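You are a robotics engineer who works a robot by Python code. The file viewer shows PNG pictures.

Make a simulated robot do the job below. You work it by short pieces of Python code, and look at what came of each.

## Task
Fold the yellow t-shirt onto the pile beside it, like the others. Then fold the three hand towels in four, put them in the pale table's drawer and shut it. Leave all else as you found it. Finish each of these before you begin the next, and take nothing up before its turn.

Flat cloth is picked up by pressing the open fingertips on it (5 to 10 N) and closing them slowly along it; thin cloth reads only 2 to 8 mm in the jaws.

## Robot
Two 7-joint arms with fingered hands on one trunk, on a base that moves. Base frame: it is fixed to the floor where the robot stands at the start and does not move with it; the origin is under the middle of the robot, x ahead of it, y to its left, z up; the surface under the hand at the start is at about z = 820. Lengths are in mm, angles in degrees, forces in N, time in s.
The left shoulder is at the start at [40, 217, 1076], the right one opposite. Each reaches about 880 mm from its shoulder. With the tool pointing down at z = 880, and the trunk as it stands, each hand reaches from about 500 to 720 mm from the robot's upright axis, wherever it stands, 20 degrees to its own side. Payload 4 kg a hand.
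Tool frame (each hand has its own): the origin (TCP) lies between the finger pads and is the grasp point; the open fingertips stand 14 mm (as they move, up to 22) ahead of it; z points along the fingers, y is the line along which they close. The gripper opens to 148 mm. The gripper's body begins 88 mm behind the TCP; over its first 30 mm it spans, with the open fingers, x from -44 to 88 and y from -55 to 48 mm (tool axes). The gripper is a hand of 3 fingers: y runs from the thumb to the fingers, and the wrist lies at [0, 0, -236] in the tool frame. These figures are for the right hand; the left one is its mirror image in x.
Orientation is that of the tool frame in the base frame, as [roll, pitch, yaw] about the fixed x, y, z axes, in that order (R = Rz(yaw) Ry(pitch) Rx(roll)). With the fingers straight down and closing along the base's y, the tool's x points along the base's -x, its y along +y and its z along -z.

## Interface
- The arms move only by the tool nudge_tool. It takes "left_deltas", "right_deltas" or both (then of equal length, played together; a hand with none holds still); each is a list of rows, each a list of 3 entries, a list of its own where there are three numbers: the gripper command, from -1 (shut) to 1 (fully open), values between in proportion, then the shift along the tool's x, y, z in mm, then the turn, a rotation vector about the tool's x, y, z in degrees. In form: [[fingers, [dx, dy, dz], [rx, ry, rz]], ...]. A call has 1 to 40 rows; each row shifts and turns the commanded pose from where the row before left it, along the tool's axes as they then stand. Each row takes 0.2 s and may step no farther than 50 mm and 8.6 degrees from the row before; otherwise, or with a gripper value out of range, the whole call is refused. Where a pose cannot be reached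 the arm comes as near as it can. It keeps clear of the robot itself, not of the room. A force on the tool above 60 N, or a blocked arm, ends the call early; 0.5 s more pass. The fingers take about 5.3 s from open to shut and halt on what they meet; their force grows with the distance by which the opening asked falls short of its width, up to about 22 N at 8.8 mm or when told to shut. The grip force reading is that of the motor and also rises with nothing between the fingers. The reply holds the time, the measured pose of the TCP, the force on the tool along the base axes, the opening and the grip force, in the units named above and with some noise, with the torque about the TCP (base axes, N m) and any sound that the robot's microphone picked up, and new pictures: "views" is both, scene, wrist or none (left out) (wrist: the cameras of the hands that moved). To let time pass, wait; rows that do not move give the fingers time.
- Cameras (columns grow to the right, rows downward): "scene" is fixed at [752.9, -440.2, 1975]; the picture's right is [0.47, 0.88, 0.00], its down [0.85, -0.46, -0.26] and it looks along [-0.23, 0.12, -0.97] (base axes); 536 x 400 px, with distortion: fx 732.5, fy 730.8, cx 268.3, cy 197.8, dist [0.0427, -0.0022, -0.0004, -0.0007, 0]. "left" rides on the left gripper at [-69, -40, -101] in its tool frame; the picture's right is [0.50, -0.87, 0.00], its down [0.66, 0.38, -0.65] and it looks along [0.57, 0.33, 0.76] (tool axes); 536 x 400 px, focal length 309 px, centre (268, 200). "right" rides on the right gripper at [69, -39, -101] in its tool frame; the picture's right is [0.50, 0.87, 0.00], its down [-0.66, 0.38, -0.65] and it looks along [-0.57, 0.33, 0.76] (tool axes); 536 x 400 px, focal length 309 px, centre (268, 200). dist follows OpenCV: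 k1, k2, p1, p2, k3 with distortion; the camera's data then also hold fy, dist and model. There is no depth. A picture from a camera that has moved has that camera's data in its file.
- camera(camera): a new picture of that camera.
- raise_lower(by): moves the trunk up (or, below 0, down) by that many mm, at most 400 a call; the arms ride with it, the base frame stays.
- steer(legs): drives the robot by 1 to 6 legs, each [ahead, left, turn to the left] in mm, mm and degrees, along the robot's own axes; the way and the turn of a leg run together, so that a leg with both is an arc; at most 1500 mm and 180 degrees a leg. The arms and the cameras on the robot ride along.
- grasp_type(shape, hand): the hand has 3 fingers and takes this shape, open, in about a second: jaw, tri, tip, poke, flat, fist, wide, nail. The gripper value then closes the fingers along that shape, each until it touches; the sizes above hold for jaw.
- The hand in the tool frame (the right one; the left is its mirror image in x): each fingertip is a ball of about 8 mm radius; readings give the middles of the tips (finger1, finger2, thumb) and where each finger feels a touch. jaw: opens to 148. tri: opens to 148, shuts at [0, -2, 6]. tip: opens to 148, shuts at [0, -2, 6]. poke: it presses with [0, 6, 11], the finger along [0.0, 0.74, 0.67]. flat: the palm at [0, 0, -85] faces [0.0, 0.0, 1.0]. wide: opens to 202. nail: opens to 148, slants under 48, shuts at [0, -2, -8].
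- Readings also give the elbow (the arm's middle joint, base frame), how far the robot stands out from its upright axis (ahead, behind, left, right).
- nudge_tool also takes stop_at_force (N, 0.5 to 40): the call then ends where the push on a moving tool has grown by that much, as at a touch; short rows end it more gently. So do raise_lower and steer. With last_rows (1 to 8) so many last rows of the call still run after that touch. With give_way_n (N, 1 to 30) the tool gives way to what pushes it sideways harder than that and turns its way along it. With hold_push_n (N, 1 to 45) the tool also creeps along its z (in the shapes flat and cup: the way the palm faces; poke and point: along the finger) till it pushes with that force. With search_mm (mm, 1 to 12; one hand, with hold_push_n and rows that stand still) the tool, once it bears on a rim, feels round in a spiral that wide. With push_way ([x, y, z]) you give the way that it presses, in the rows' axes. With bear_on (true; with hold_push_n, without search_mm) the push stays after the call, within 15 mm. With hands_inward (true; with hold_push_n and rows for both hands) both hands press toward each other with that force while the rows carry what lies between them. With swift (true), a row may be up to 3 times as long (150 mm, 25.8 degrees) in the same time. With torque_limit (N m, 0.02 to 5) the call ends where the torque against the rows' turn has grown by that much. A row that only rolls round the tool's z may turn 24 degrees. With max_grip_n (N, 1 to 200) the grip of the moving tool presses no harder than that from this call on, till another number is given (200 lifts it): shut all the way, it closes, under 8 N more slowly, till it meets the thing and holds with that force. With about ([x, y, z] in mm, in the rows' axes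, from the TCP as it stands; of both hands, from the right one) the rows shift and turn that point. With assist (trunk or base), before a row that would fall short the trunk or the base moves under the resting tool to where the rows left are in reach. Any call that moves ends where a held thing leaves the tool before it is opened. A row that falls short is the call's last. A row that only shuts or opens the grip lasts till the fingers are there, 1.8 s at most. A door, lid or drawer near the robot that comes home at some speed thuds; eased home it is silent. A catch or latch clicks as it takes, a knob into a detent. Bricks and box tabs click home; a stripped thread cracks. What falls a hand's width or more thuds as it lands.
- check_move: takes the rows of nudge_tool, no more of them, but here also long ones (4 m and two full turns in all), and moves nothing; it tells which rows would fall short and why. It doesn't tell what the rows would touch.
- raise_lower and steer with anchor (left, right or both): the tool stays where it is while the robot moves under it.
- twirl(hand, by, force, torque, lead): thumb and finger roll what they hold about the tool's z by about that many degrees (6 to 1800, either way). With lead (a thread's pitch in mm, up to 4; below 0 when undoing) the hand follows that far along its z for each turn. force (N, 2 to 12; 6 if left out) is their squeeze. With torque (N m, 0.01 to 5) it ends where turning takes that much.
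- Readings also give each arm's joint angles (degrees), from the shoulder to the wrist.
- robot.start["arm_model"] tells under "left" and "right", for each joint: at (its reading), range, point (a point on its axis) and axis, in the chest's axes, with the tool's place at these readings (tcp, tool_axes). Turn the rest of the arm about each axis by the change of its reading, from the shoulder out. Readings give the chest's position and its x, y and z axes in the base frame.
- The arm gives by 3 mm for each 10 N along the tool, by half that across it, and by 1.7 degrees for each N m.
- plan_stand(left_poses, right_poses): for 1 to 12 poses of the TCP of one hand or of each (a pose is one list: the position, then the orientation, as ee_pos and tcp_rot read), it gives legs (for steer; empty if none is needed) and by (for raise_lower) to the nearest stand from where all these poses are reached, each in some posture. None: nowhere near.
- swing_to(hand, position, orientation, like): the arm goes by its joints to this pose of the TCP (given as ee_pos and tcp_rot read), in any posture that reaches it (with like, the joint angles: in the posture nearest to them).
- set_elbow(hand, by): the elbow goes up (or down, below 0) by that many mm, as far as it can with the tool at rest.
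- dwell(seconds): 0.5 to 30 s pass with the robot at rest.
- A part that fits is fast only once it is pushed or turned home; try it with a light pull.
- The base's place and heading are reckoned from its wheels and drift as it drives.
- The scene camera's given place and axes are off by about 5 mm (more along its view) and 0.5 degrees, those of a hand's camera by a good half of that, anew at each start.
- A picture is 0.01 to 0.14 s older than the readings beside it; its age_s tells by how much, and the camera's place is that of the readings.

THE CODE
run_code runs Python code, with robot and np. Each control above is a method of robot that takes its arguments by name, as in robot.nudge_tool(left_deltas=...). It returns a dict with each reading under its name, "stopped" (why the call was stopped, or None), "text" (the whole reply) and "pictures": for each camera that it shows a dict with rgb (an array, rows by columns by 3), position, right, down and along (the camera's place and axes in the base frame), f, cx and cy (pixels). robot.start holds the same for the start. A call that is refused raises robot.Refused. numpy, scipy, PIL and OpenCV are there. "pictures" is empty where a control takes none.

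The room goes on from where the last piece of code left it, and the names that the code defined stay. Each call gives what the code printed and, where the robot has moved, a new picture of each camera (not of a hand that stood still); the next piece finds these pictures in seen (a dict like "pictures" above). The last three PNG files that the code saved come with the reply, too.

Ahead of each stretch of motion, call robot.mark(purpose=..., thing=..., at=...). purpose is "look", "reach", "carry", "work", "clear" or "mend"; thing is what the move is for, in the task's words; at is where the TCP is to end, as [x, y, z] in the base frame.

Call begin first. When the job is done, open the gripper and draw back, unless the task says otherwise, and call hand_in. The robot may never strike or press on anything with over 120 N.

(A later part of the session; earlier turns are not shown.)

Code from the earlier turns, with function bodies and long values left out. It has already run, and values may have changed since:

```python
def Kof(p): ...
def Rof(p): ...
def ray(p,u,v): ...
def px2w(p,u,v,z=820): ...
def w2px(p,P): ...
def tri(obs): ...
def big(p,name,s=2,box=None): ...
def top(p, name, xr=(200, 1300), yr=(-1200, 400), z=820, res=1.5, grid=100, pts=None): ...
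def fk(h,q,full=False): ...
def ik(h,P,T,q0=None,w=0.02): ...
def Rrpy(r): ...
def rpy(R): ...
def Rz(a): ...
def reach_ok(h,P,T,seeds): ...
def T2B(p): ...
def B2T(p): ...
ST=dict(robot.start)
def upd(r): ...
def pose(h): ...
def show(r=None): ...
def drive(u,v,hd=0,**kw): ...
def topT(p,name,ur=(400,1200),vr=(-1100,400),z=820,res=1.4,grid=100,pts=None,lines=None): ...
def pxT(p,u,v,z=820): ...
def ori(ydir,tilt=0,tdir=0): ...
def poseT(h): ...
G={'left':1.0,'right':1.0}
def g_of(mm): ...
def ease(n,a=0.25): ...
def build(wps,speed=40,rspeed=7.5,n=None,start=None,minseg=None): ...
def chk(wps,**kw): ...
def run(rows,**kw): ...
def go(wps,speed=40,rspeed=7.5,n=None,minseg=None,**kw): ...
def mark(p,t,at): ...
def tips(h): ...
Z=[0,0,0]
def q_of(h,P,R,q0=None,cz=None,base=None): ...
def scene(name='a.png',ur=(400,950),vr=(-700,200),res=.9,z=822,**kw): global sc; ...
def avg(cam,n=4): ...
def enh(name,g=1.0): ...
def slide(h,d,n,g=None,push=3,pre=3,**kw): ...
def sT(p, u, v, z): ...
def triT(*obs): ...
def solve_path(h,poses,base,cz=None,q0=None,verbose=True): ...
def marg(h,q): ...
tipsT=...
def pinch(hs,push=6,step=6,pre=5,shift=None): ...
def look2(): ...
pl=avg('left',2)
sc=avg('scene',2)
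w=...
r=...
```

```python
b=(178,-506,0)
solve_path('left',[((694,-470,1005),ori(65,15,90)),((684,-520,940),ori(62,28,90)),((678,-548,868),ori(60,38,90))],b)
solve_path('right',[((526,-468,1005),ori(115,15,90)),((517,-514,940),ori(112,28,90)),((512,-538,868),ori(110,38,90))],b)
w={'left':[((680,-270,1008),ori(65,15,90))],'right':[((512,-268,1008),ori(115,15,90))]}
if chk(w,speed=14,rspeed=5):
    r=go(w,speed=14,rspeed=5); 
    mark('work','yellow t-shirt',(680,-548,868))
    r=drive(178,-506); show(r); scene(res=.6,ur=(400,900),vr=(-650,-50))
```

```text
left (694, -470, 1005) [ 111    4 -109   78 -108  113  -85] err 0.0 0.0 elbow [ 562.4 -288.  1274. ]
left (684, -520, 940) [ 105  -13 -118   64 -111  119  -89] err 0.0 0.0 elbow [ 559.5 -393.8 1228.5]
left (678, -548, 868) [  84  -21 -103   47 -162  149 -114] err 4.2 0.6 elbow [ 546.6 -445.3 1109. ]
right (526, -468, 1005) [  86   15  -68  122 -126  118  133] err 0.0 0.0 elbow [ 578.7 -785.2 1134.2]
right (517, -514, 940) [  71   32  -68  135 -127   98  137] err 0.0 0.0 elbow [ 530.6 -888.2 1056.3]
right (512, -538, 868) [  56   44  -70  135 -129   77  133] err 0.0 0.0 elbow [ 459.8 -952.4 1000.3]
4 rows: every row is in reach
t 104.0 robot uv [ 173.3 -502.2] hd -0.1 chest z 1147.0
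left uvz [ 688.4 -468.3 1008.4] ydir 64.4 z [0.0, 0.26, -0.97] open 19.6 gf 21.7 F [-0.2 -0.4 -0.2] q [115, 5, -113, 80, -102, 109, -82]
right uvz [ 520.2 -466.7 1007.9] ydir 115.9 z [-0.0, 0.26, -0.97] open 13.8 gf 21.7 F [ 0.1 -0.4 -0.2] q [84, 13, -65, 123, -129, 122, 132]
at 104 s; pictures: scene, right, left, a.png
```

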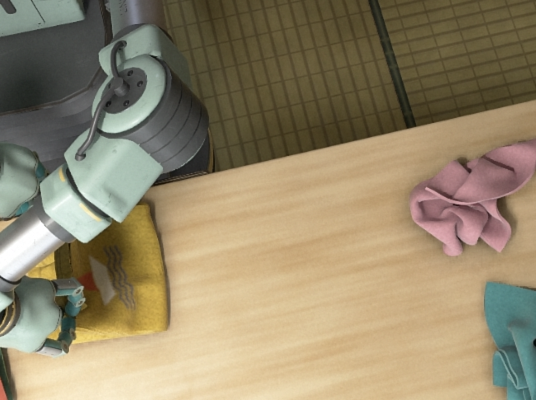

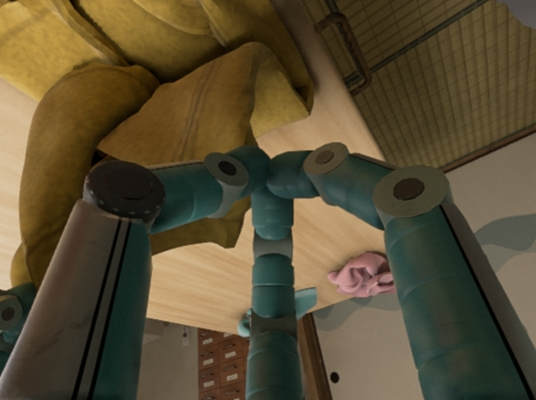

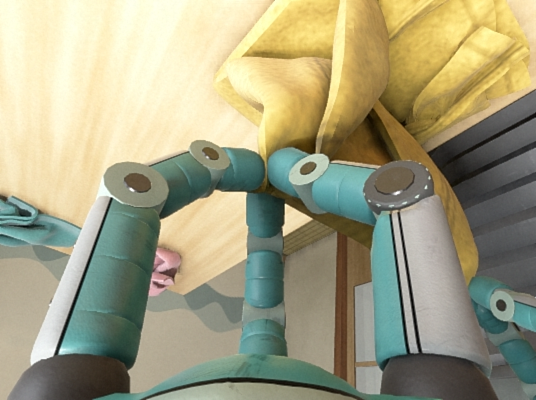

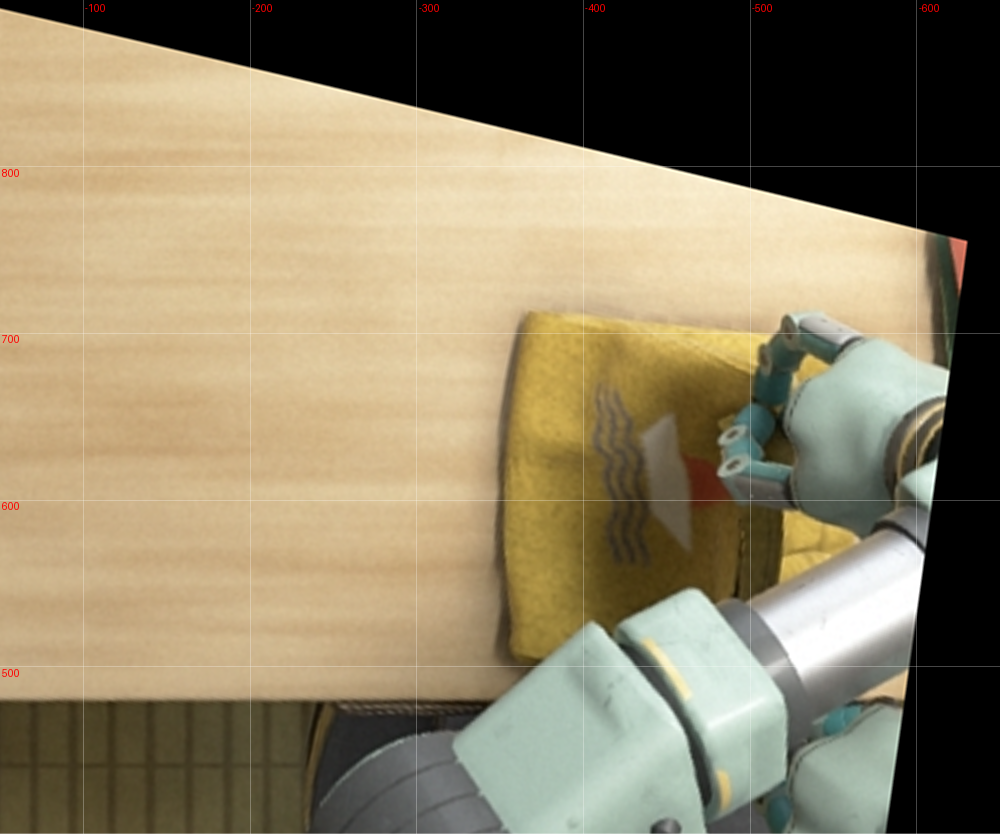

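```python
w={'left':[((683,-512,945),ori(62,24,90)),((678,-545,872),ori(60,31,90))],
   'right':[((516,-506,945),ori(112,28,90)),((512,-534,870),ori(110,38,90))]}
if chk(w,speed=16):
    r=go(w,speed=16); show(r); scene(res=.6,ur=(400,900),vr=(-650,-50))
```

```text
12 rows: every row is in reach
t 109.4 robot uv [ 173.3 -502.1] hd -0.1 chest z 1146.7
left uvz [ 678.  -546.1  872.2] ydir 56.1 z [0.0, 0.52, -0.86] open 19.6 gf 21.5 F [-0.5  0.4  0.6] q [97, -19, -122, 56, -114, 118, -90]
right uvz [ 512.9 -533.4  870.4] ydir 114.9 z [-0.0, 0.62, -0.79] open 13.6 gf 21.8 F [-1.6 -1.  -1.5] q [46, 38, -56, 135, -135, 93, 125]
at 110 s; pictures: scene, right, left, a.png
```

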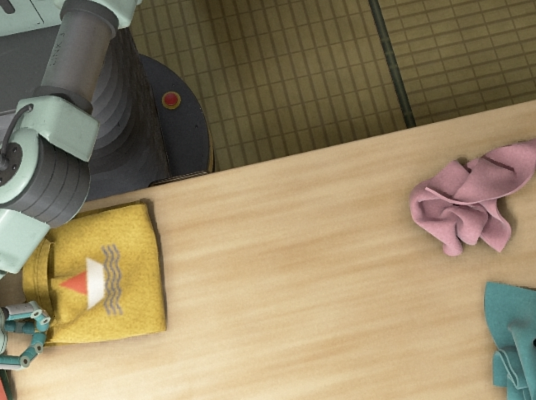

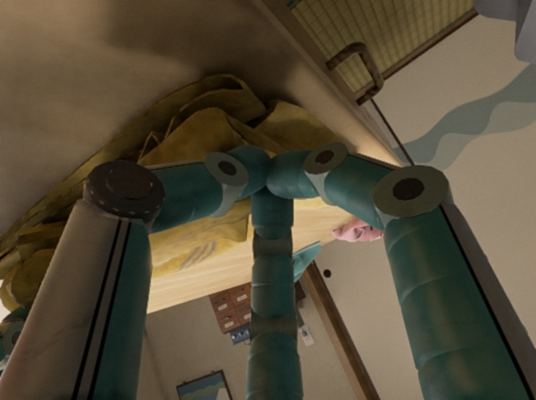

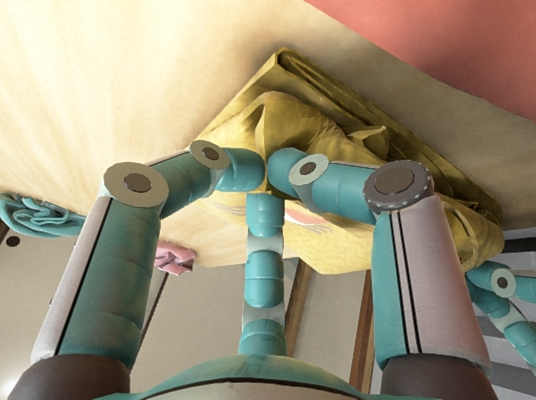

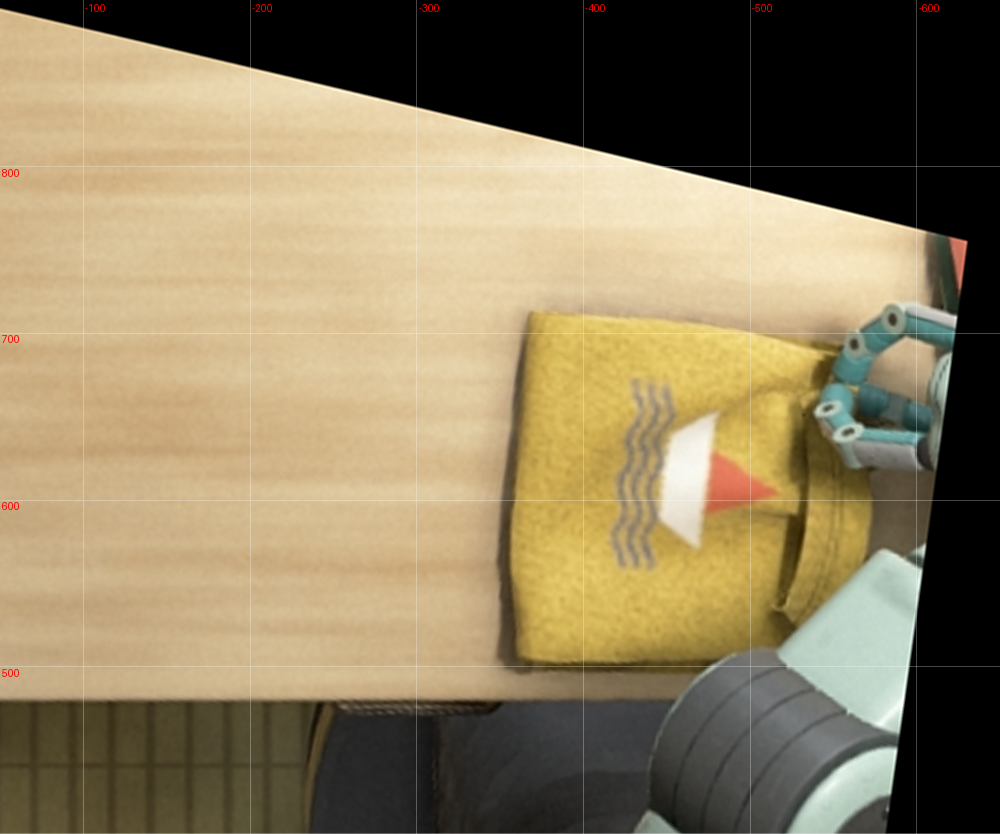

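```python
print(B2T(ST['left_elbow']),B2T(ST['right_elbow']))
mark('mend','yellow t-shirt',(690,-215,990))
w={'left':[((682,-490,965),ori(62,33,90)),((688,-380,1025),ori(63,36,90)),((694,-280,1015),ori(63,38,90)),((697,-195,975),ori(63,40,90))],
   'right':[((515,-482,965),ori(111,38,90)),((521,-375,1025),ori(112,38,90)),((527,-275,1015),ori(112,39,90)),((530,-190,975),ori(112,40,90))]}
if chk(w,speed=26):
    r=go(w,speed=26); show(r); scene(res=.6,ur=(400,900),vr=(-650,-50)); print(B2T(ST['left_elbow']),B2T(ST['right_elbow']))
```

```text
[ 550.3 -434.6 1175. ] [ 445.6 -926.2  949. ]
20 rows: every row is in reach
t 115.2 robot uv [ 173.3 -502.1] hd -0.1 chest z 1146.3
left uvz [ 697.2 -193.2  973.7] ydir 56.4 z [-0.01, 0.64, -0.77] open 19.3 gf 21.6 F [-0.8 -0.3  0.5] q [117, 24, -132, 96, -125, 116, -95]
right uvz [ 530.3 -189.8  974.1] ydir 117.7 z [0.0, 0.64, -0.77] open 13.6 gf 22.4 F [-1.1 -0.6 -1.5] q [71, -15, -69, 93, -143, 91, 141]
[ 528.7 -159.1 1285. ] [ 544.7 -598.4 1046. ]
at 115 s; pictures: scene, right, left, a.png
```

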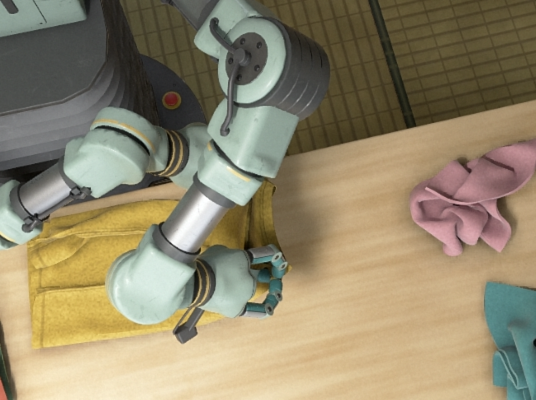

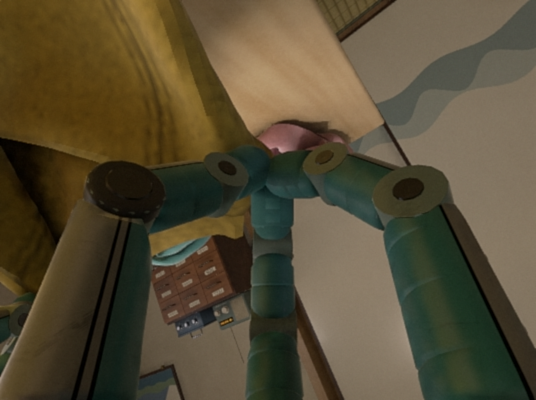

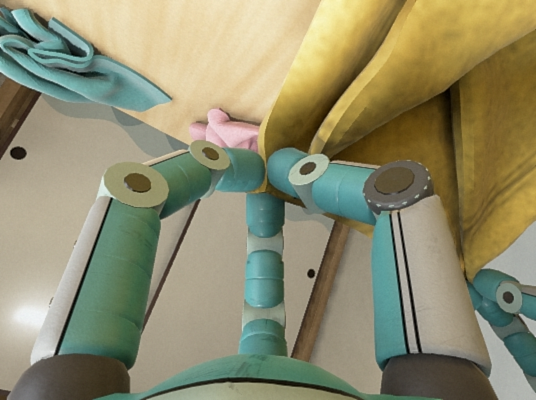

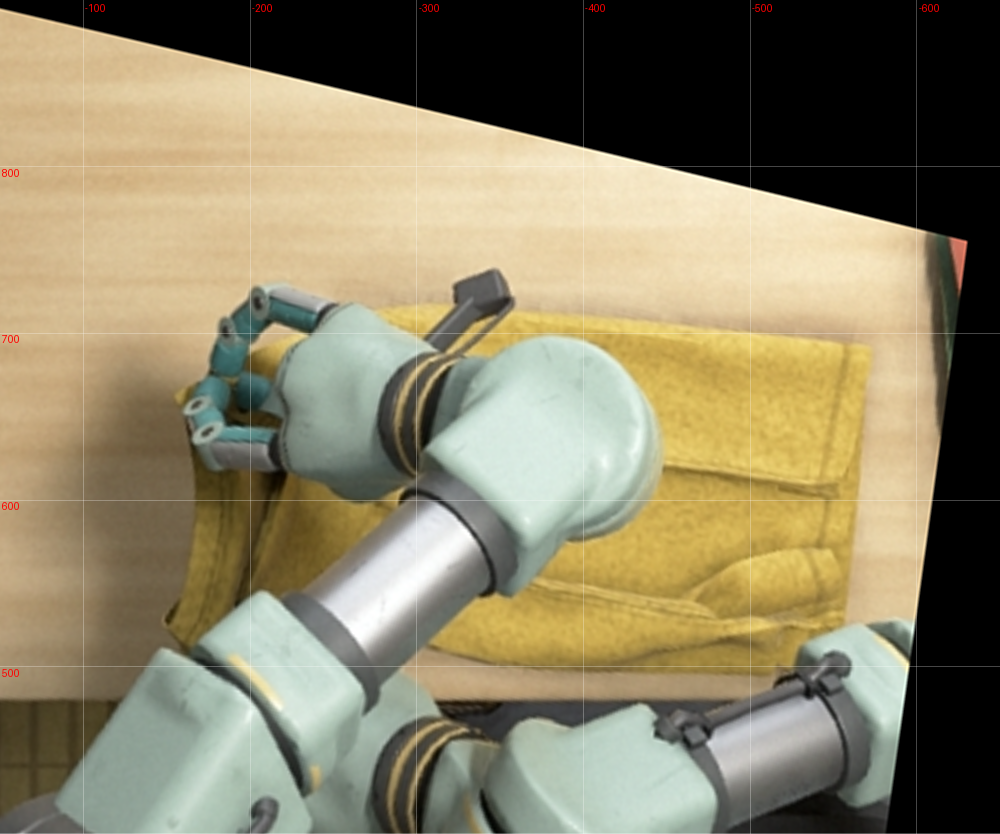

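```python
mark('work','yellow t-shirt',(682,-490,900))
r=drive(175,-575); show(r)
w={'left':[((693,-340,992),ori(63,45,90)),((686,-440,962),ori(62,50,90))],
   'right':[((526,-333,992),ori(112,45,90)),((519,-430,962),ori(111,50,90))]}
if chk(w,speed=22):
    r=go(w,speed=22); show(r); scene(res=.6,ur=(400,900),vr=(-650,-50)); print(B2T(ST['left_elbow']),B2T(ST['right_elbow']))
```

```text
t 117.0 robot uv [ 177.4 -577.6] hd 0.1 chest z 1146.3
left uvz [ 698.9 -263.1  973.2] ydir 56.4 z [-0.01, 0.64, -0.77] open 19.3 gf 22.8 F [-0.6 -0.5  0.9] q [117, 24, -132, 96, -125, 116, -96]
right uvz [ 531.4 -260.2  973.9] ydir 117.7 z [0.0, 0.64, -0.77] open 13.6 gf 21.9 F [-1.5 -0.9 -1. ] q [71, -16, -69, 93, -143, 91, 141]
11 rows: every row is in reach
t 121.0 robot uv [ 177.4 -577.6] hd 0.1 chest z 1145.8
left uvz [ 685.9 -441.   962.2] ydir 50.4 z [0.0, 0.76, -0.65] open 19.3 gf 22.0 F [0.  0.  0.1] q [111, -4, -131, 81, -120, 128, -93]
right uvz [ 519.4 -431.3  962.1] ydir 121.1 z [-0.01, 0.77, -0.64] open 13.6 gf 21.9 F [-1.7 -0.9 -1.3] q [58, 12, -61, 127, -141, 89, 142]
[ 561.9 -411.9 1261. ] [ 531.6 -847.9  966. ]
at 121 s; pictures: scene, right, left, a.png
```

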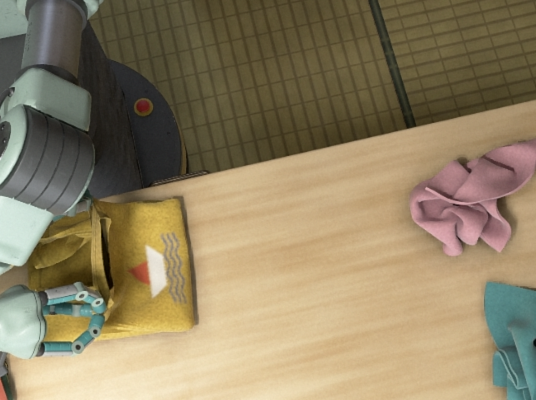

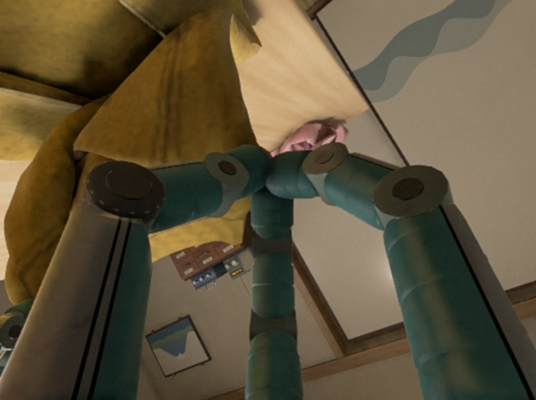

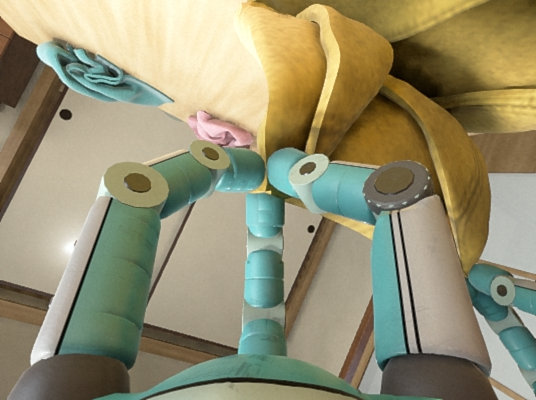

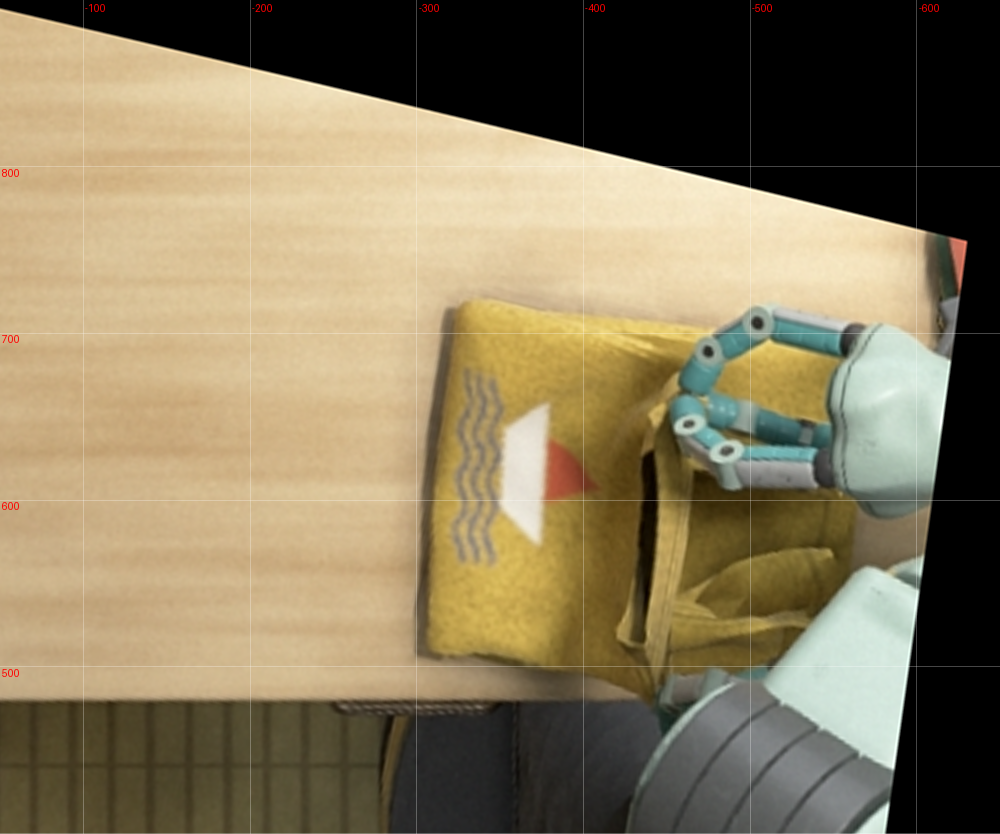

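```python
r=upd(robot.set_elbow(hand='right',by=110)); show(r); print(B2T(ST['right_elbow']))
w={'left':[((682,-510,925),ori(62,50,90))],
   'right':[((514,-497,925),ori(111,50,90))]}
if chk(w,speed=14):
    r=go(w,speed=14); show(r); scene(res=.6,ur=(400,900),vr=(-650,-50)); print(B2T(ST['left_elbow']),B2T(ST['right_elbow']))
```

```text
t 122.2 robot uv [ 177.4 -577.6] hd 0.1 chest z 1146.6
left uvz [ 686.3 -441.3  961.8] ydir 50.1 z [0.0, 0.77, -0.64] open 19.3 gf 21.7 F [-0.7 -0.3  0.5] q [111, -5, -131, 80, -120, 128, -93]
right uvz [ 518.9 -431.3  962. ] ydir 121.0 z [-0.0, 0.77, -0.64] open 13.6 gf 21.9 F [-1.  -2.  -1.3] q [77, 19, -82, 127, -130, 61, 163]
[ 563.5 -882.9 1070. ]
7 rows: every row is in reach
t 124.3 robot uv [ 177.4 -577.6] hd 0.1 chest z 1146.3
left uvz [ 681.5 -510.8  925.9] ydir 50.4 z [0.0, 0.76, -0.64] open 19.3 gf 22.0 F [-0.2  0.4  0.9] q [104, -14, -130, 68, -123, 133, -96]
right uvz [ 514.5 -497.1  925.3] ydir 120.9 z [0.01, 0.77, -0.64] open 13.6 gf 22.2 F [-1.8 -1.1 -1.6] q [69, 30, -81, 133, -131, 61, 156]
[ 559.5 -473.5 1214. ] [ 527.9 -952.2 1034. ]
at 125 s; pictures: scene, right, left, a.png
```

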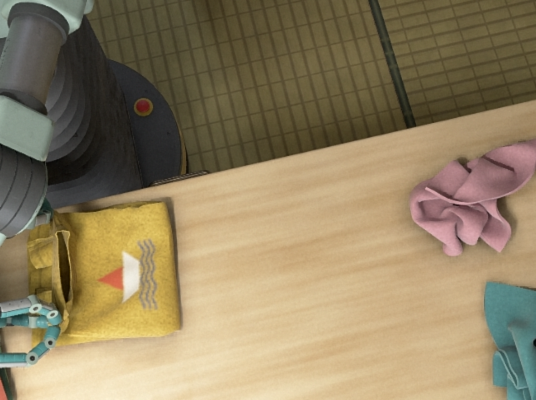

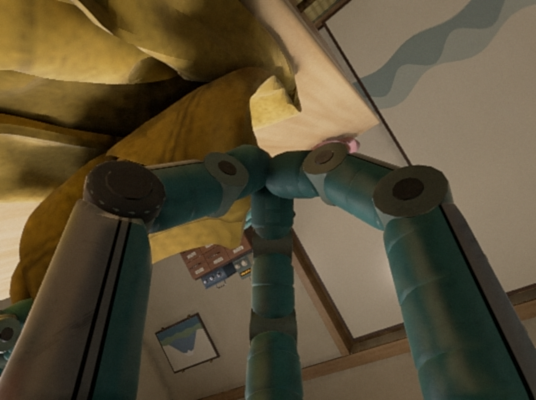

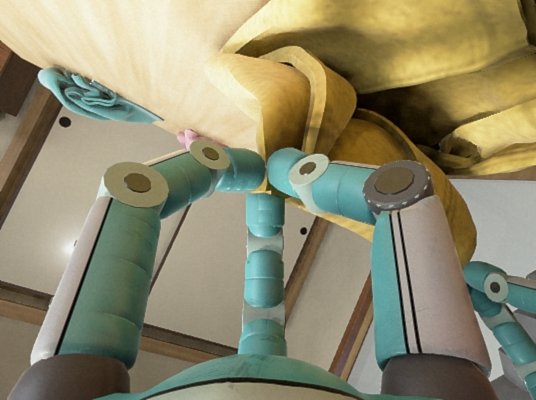

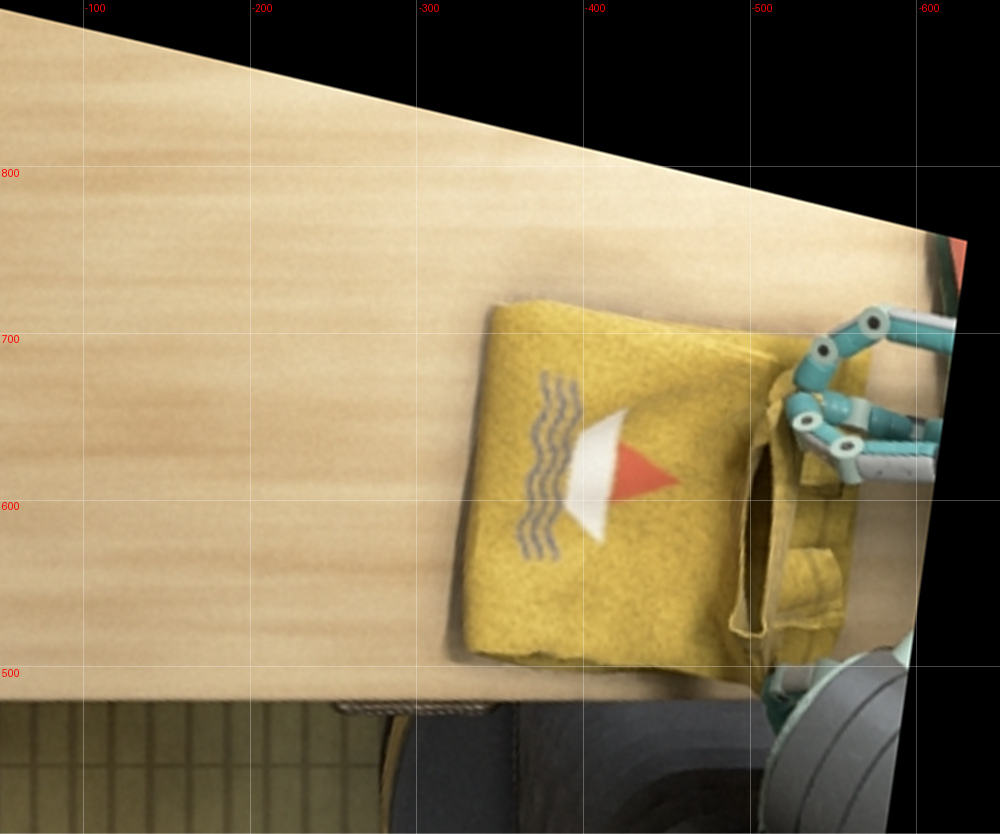

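```python
for t in (72,65,58):
    w={'left':[((681,-520,918),ori(62,t,90))],'right':[((513,-507,918),ori(111,t,90))]}
    if chk(w,speed=14,rspeed=5):
        r=go(w,speed=14,rspeed=5); show(r); print(t,B2T(ST['left_elbow']),B2T(ST['right_elbow'])); break
scene(res=.6,ur=(400,900),vr=(-650,-50))
```

```text
6 rows: left hand would fall short: row 5 (row 5: joint 2, 6 at its end (1 is at the shoulder); short by 3.0 mm and 4.0 degrees; no clear posture reaches the last pose from here; it does with the base 0.0 mm ahead and -100.0 to the left; it does with the tool turned by [-8.0, -2.0, -13.0] degrees about the base axes; with assist the robot looks for a place from which the rows are in reach)
4 rows: every row is in reach
t 130.9 robot uv [ 177.4 -577.6] hd 0.1 chest z 1145.5
left uvz [ 681.2 -520.1  917.9] ydir 38.8 z [-0.01, 0.9, -0.43] open 19.3 gf 22.5 F [-0.7 -0.2  0.9] q [95, -23, -136, 52, -150, 159, -124]
right uvz [ 511.9 -506.9  918. ] ydir 132.1 z [-0.0, 0.91, -0.43] open 13.6 gf 22.2 F [-2.3 -2.2 -1.1] q [57, 38, -78, 132, -125, 41, 147]
65 [ 544.3 -526.1 1155. ] [ 478.9 -994.   985. ]
at 131 s; pictures: scene, right, left, a.png
```

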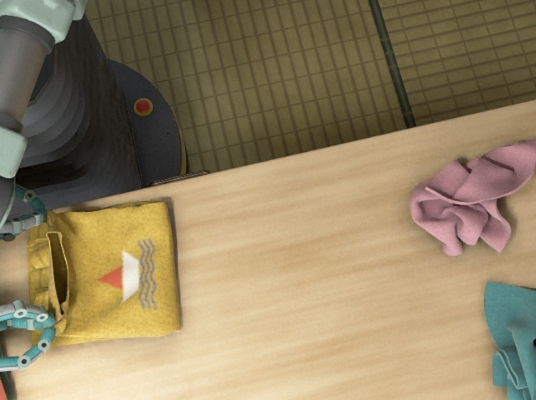

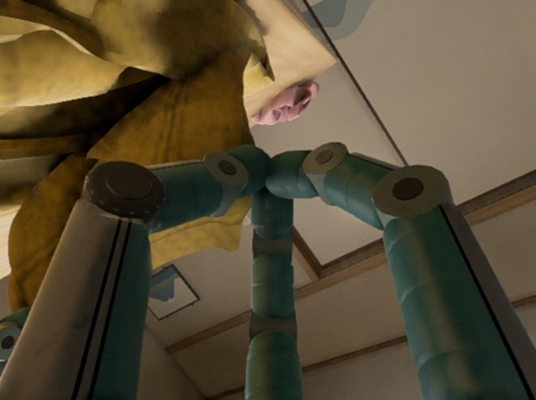

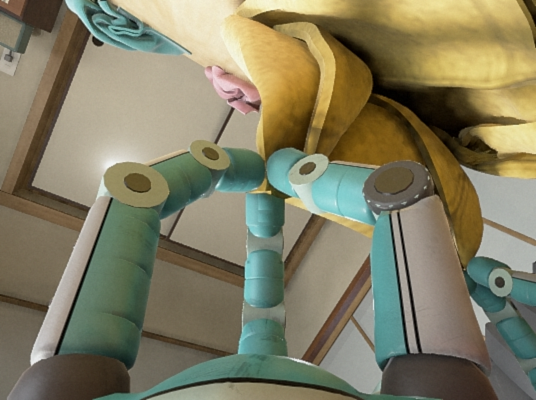

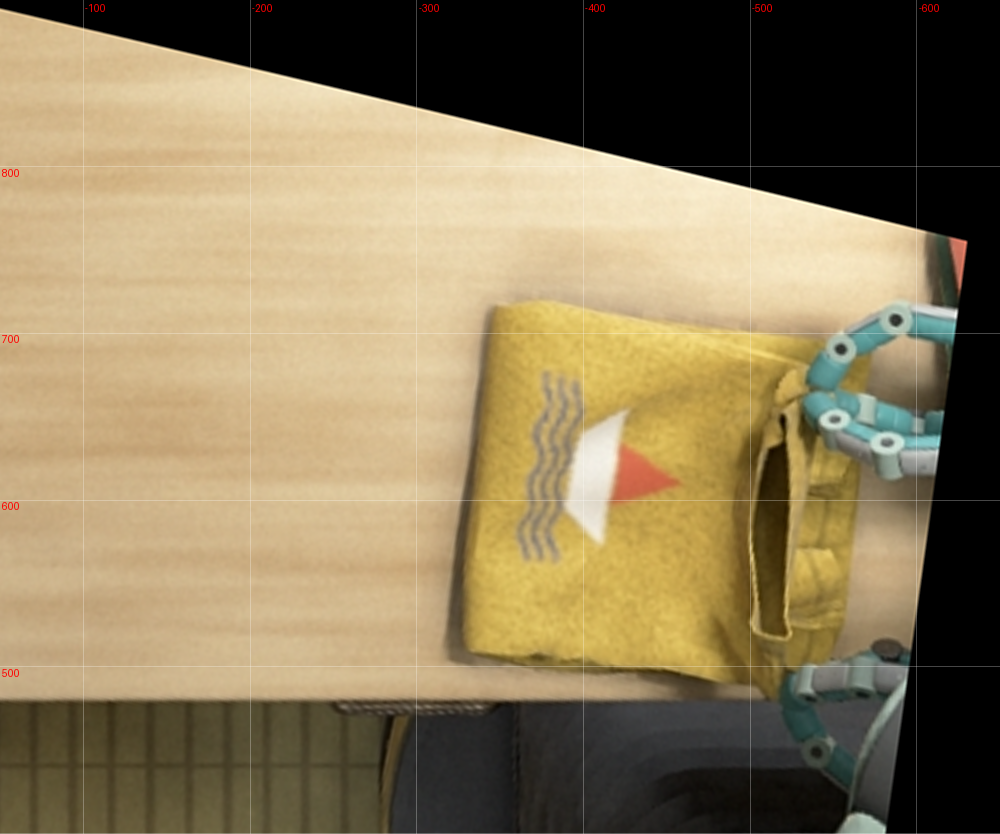

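```python
mark('clear','yellow t-shirt',(680,-590,940))
w={'left':[((681,-524,918),None,g_of(40)),((681,-590,935),ori(66,35,90),g_of(50))],
   'right':[((512,-511,918),None,g_of(40)),((512,-585,935),ori(108,35,90),g_of(50))]}
if chk(w,speed=18,rspeed=6,minseg=[4,1]):
    r=go(w,speed=18,rspeed=6,minseg=[4,1]); show(r); print(B2T(ST['left_elbow']),B2T(ST['right_elbow']))
scene(res=.5,ur=(450,800),vr=(-650,-250))
```

```text
11 rows: every row is in reach
t 134.5 robot uv [ 177.4 -577.6] hd 0.1 chest z 1146.3
left uvz [ 680.9 -589.8  935.6] ydir 61.6 z [0.01, 0.57, -0.82] open 47.8 gf 0.1 F [ 0.1 -0.2  0.1] q [99, -13, -109, 62, -137, 140, -96]
right uvz [ 512.1 -585.3  934.7] ydir 111.6 z [0.0, 0.57, -0.82] open 50.1 gf 0.1 F [-0.8 -0.9 -1.6] q [81, 38, -84, 138, -120, 72, 152]
[ 562.6 -473.7 1191. ] [ 519.9 -996.7 1105. ]
at 135 s; pictures: scene, right, left, a.png
```

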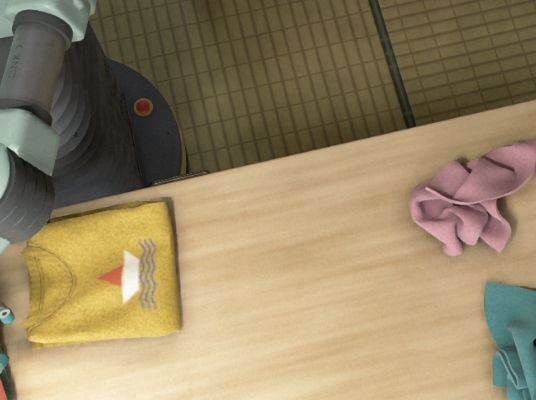

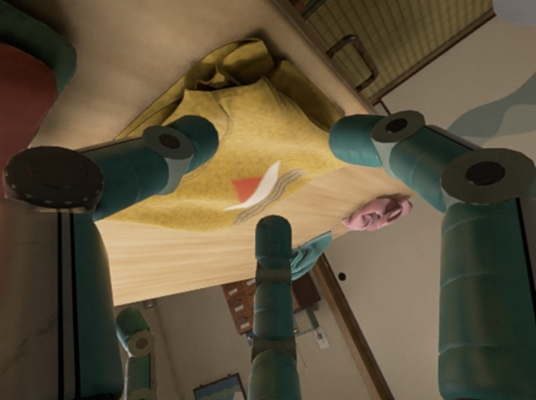

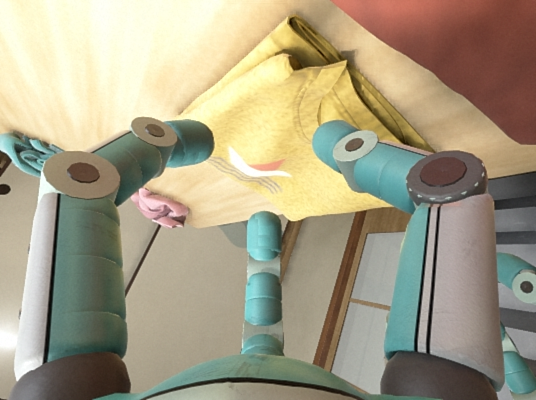

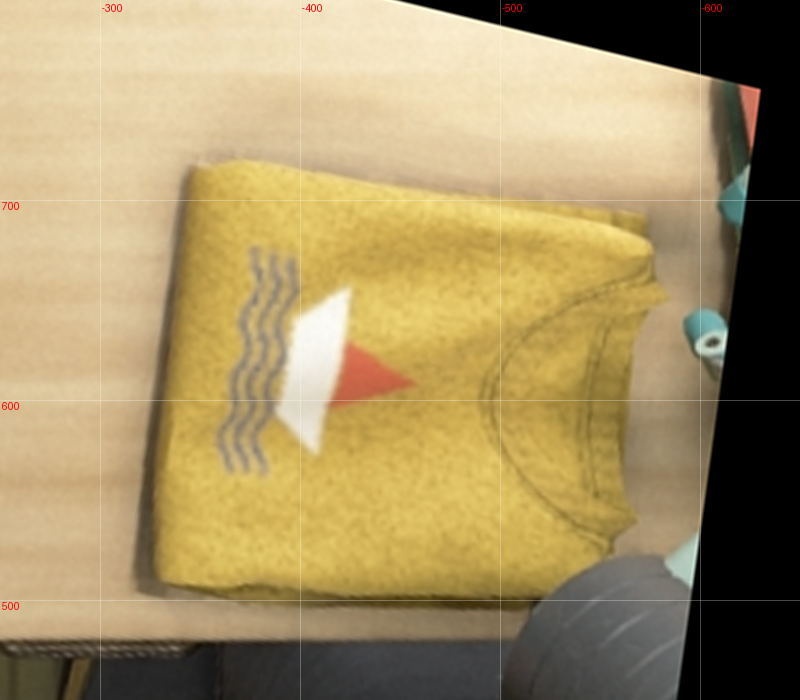

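```python
pr=avg('right'); pl=avg('left'); ps=avg('scene')
big(pr,'a.png',4.5,(110,10,350,180)); enh('a.png')
big(pl,'b.png',4.5,(220,0,460,170)); enh('b.png')
print('hem far',pxT(pl,292,14,824),'hem near',pxT(pr,258,37,824))
print('collar far',triT((pl,346,61),(ps,*sT(ps,650,-584,822))))
print('shoulder far',triT((pl,292,54),(ps,*sT(ps,678,-575,822))))
print('collar near',triT((pr,186,91),(ps,*sT(ps,539,-568,822))))
print('sail',triT((pl,283,160),(ps,*sT(ps,608,-459,822))),triT((pr,232,180),(ps,*sT(ps,608,-459,822))))
```

```text
hem far [ 695.9 -564.8  824. ] hem near [ 497.6 -540.8  824. ]
collar far (array([ 655.7, -577.9,  839. ]), np.float64(4.0))
shoulder far (array([ 684.4, -566.5,  849.4]), np.float64(3.3))
collar near (array([ 545.6, -564.4,  839.3]), np.float64(3.8))
sail (array([ 616., -453.,  848.]), np.float64(2.3)) (array([ 613. , -454.5,  845.6]), np.float64(0.2))
at 135 s; pictures: a.png, b.png
```

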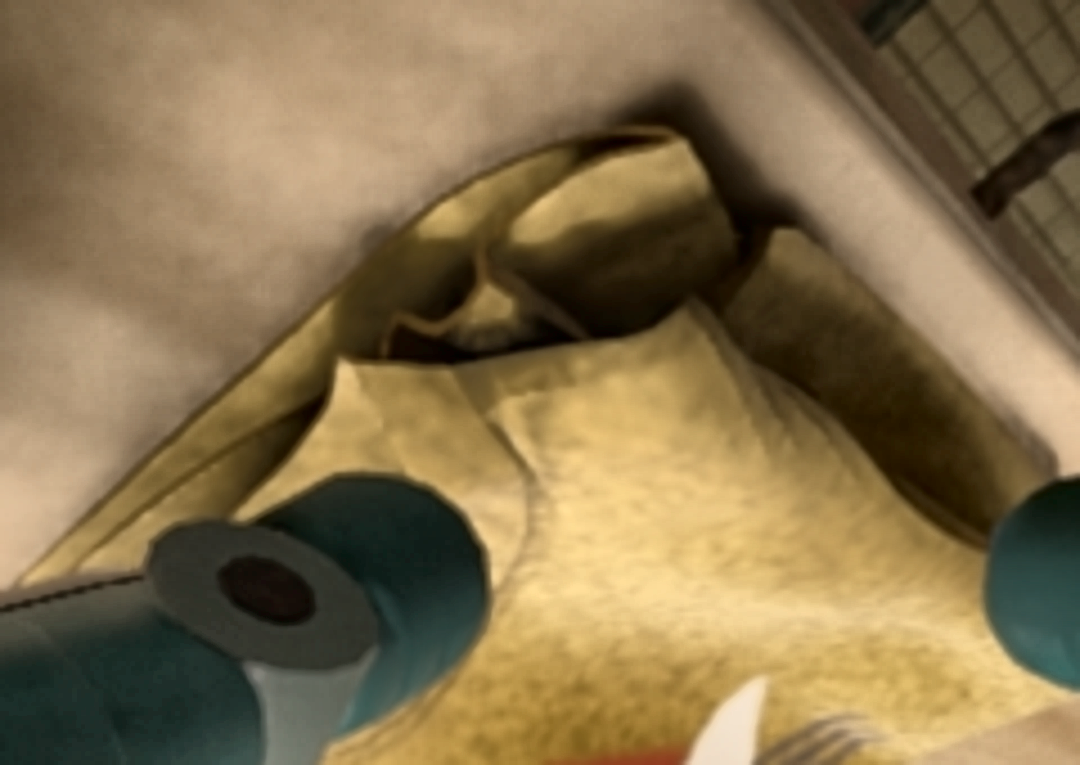

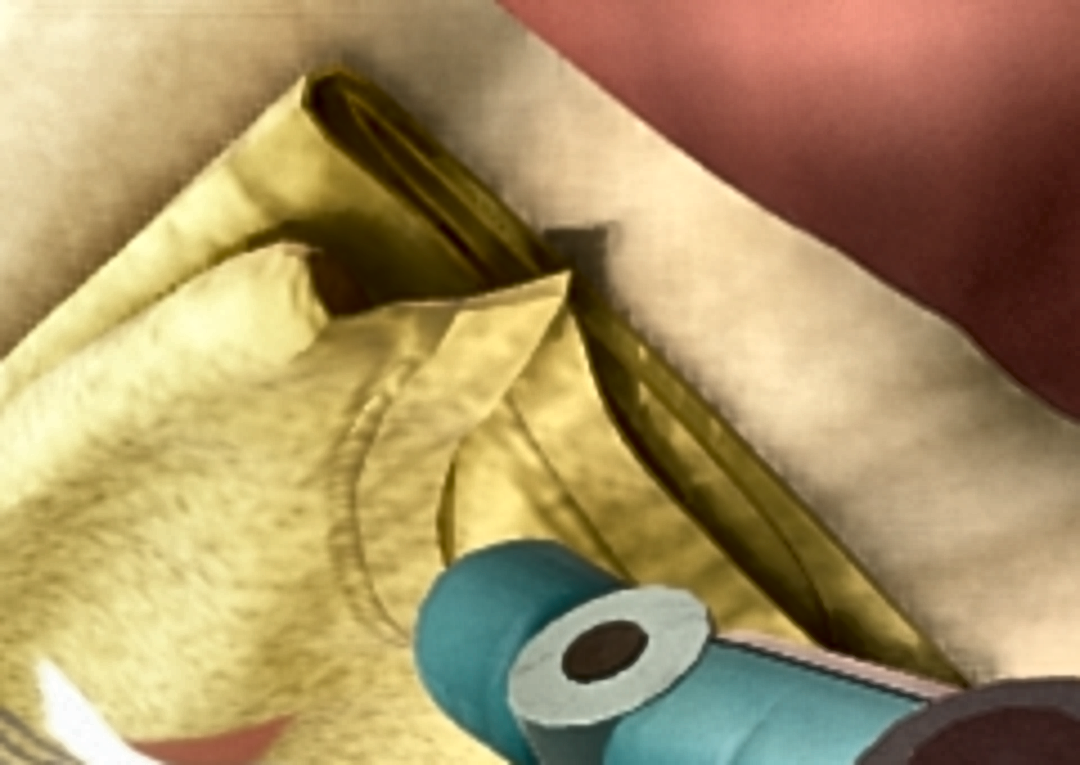

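```python
mark('reach','yellow t-shirt',(674,-545,842))
w={'left':[((675,-550,900),ori(45,12,105),g_of(57)),((675,-548,868),ori(45,8,105))],
   'right':[((527,-535,900),ori(121,12,61),g_of(57)),((527,-533,868),ori(121,8,61))]}
if chk(w,speed=18,rspeed=6):
    r=go(w,speed=18,rspeed=6); show(r); print(B2T(ST['left_elbow']),B2T(ST['right_elbow']))
    pr=avg('right',2); pl=avg('left',2)
    topT(pr,'a.png',ur=(460,610),vr=(-610,-460),res=.22,z=830,grid=20,pts=tipsT('right'))
    topT(pl,'b.png',ur=(600,750),vr=(-620,-470),res=.22,z=830,grid=20,pts=tipsT('left'))
```

```text
9 rows: every row is in reach
t 137.7 robot uv [ 177.4 -577.6] hd 0.1 chest z 1146.3
left uvz [ 674.7 -547.6  867.3] ydir 44.6 z [-0.03, 0.14, -0.99] open 55.2 gf 0.0 F [0.4 0.3 0.2] q [86, 11, -92, 87, -134, 117, -99]
right uvz [ 527.7 -532.4  868.8] ydir 121.1 z [0.07, 0.13, -0.99] open 56.1 gf 0.1 F [-0.4  0.2  0. ] q [92, 10, -100, 122, -127, 90, 146]
[ 579.7 -318.3 1119. ] [ 582.  -827.4 1152. ]
at 138 s; pictures: scene, right, left, a.png, b.png
```

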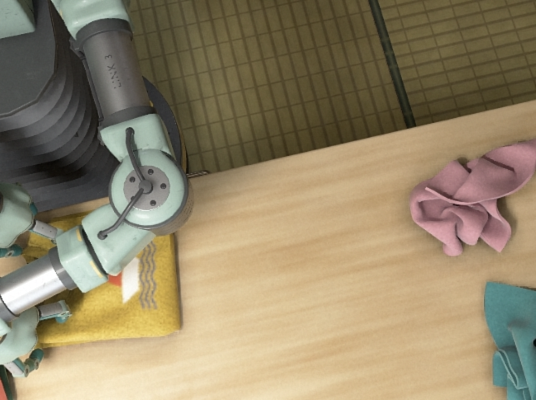

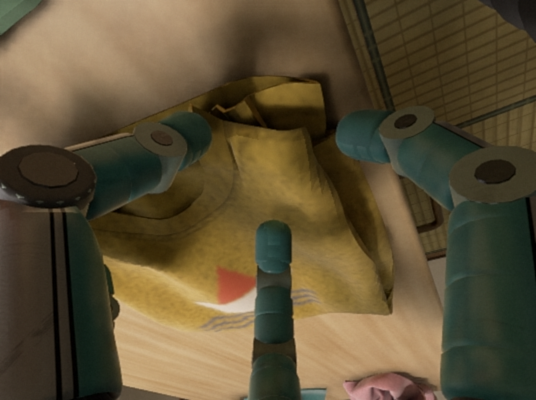

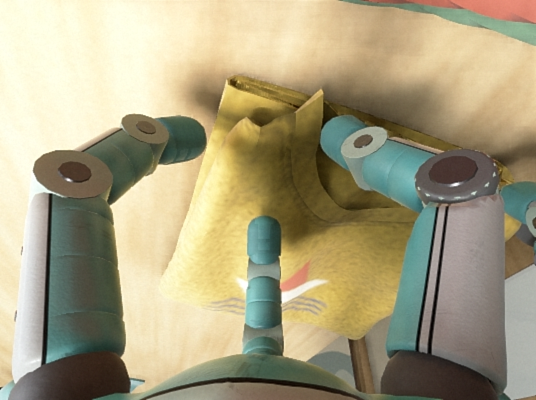

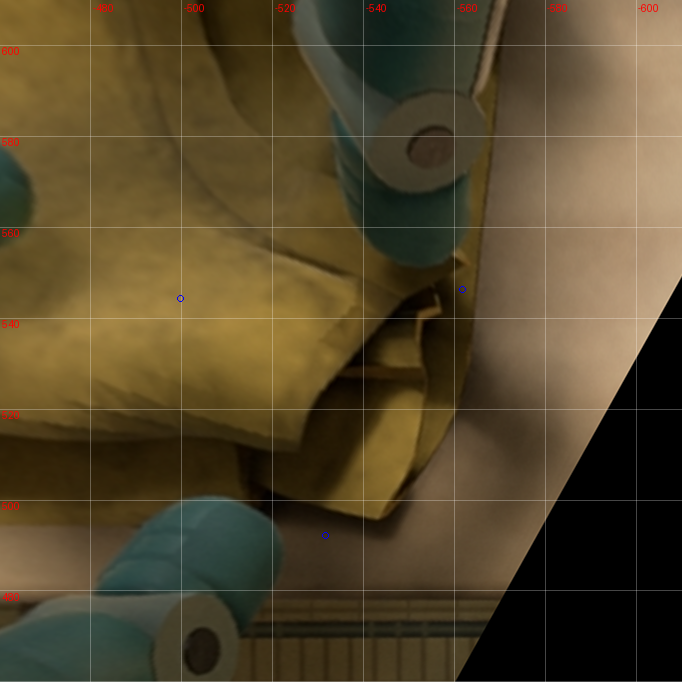

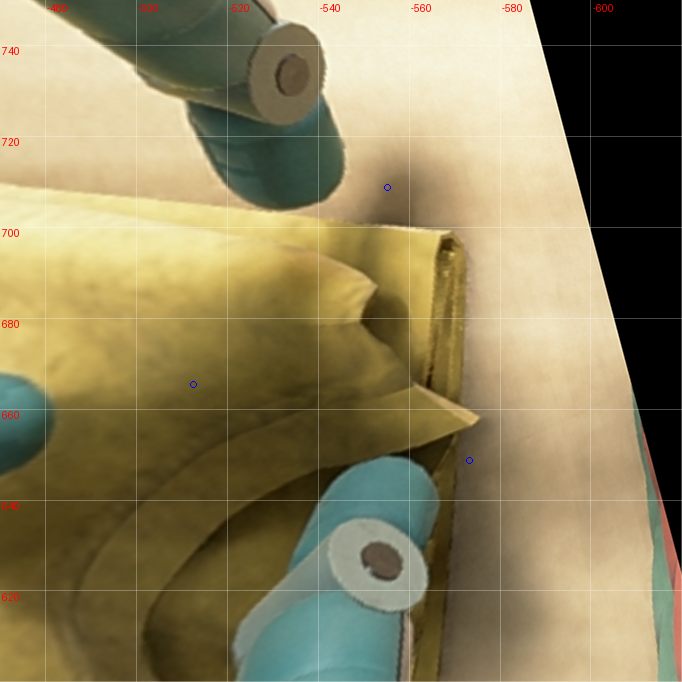

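```python
w={'left':[((675,-551,856),),((675,-551,846),)],'right':[((523,-541,856),),((523,-541,846),)]}
r=go(w,speed=10)
r=run({h:[[G[h],Z,Z]]*8 for h in('left','right')},hold_push_n=8); show(r)
print('\n'.join(l for l in r['text'].split('\n') if any(k in l for k in('touch','torque','fingertips','mean'))))
print(tipsT('left'),tipsT('right')); look2()
```

```text
t 141.4 robot uv [ 177.4 -577.6] hd 0.1 chest z 1146.1
left uvz [ 674.6 -550.2  837.6] ydir 44.7 z [-0.03, 0.14, -0.99] open 58.4 gf 2.6 F [ 0.4 -0.5  8.2] q [82, 11, -92, 85, -136, 116, -98]
right uvz [ 523.2 -540.5  837.5] ydir 121.2 z [0.06, 0.12, -0.99] open 56.6 gf 0.2 F [-1.6 -1.4  8.3] q [89, 10, -104, 122, -130, 87, 148]
left_mean force: [-0.33, 0.0, 4.88]
left_ft_torque: [-0.04, 0.09, 0.04]
left_fingertips: [[-30.3, 18.2, 5.8], [31.6, 18.7, 4.9], [-0.3, -36.3, 5.8]]
left_touch: [[-32.9, 14.3, 15.7], -, [-5.1, -38.7, 14.0]]
right_mean force: [-0.96, -0.64, 4.35]
right_ft_torque: [-0.01, -0.07, -0.02]
right_fingertips: [[32.0, 18.3, 5.6], [-32.1, 18.9, 6.4], [-0.1, -35.3, 6.5]]
right_touch: [[34.1, 14.5, 15.0], -, [4.6, -39.5, 13.7]]
[[ 708.7 -557.9  829.6]
 [ 665.5 -514.3  838. ]
 [ 648.9 -575.1  829.1]] [[ 486.8 -540.5  829.6]
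 [ 541.2 -507.3  836.3]
 [ 541.9 -569.8  828.5]]
at 141 s; pictures: scene, right, left, b.png, c.png
```

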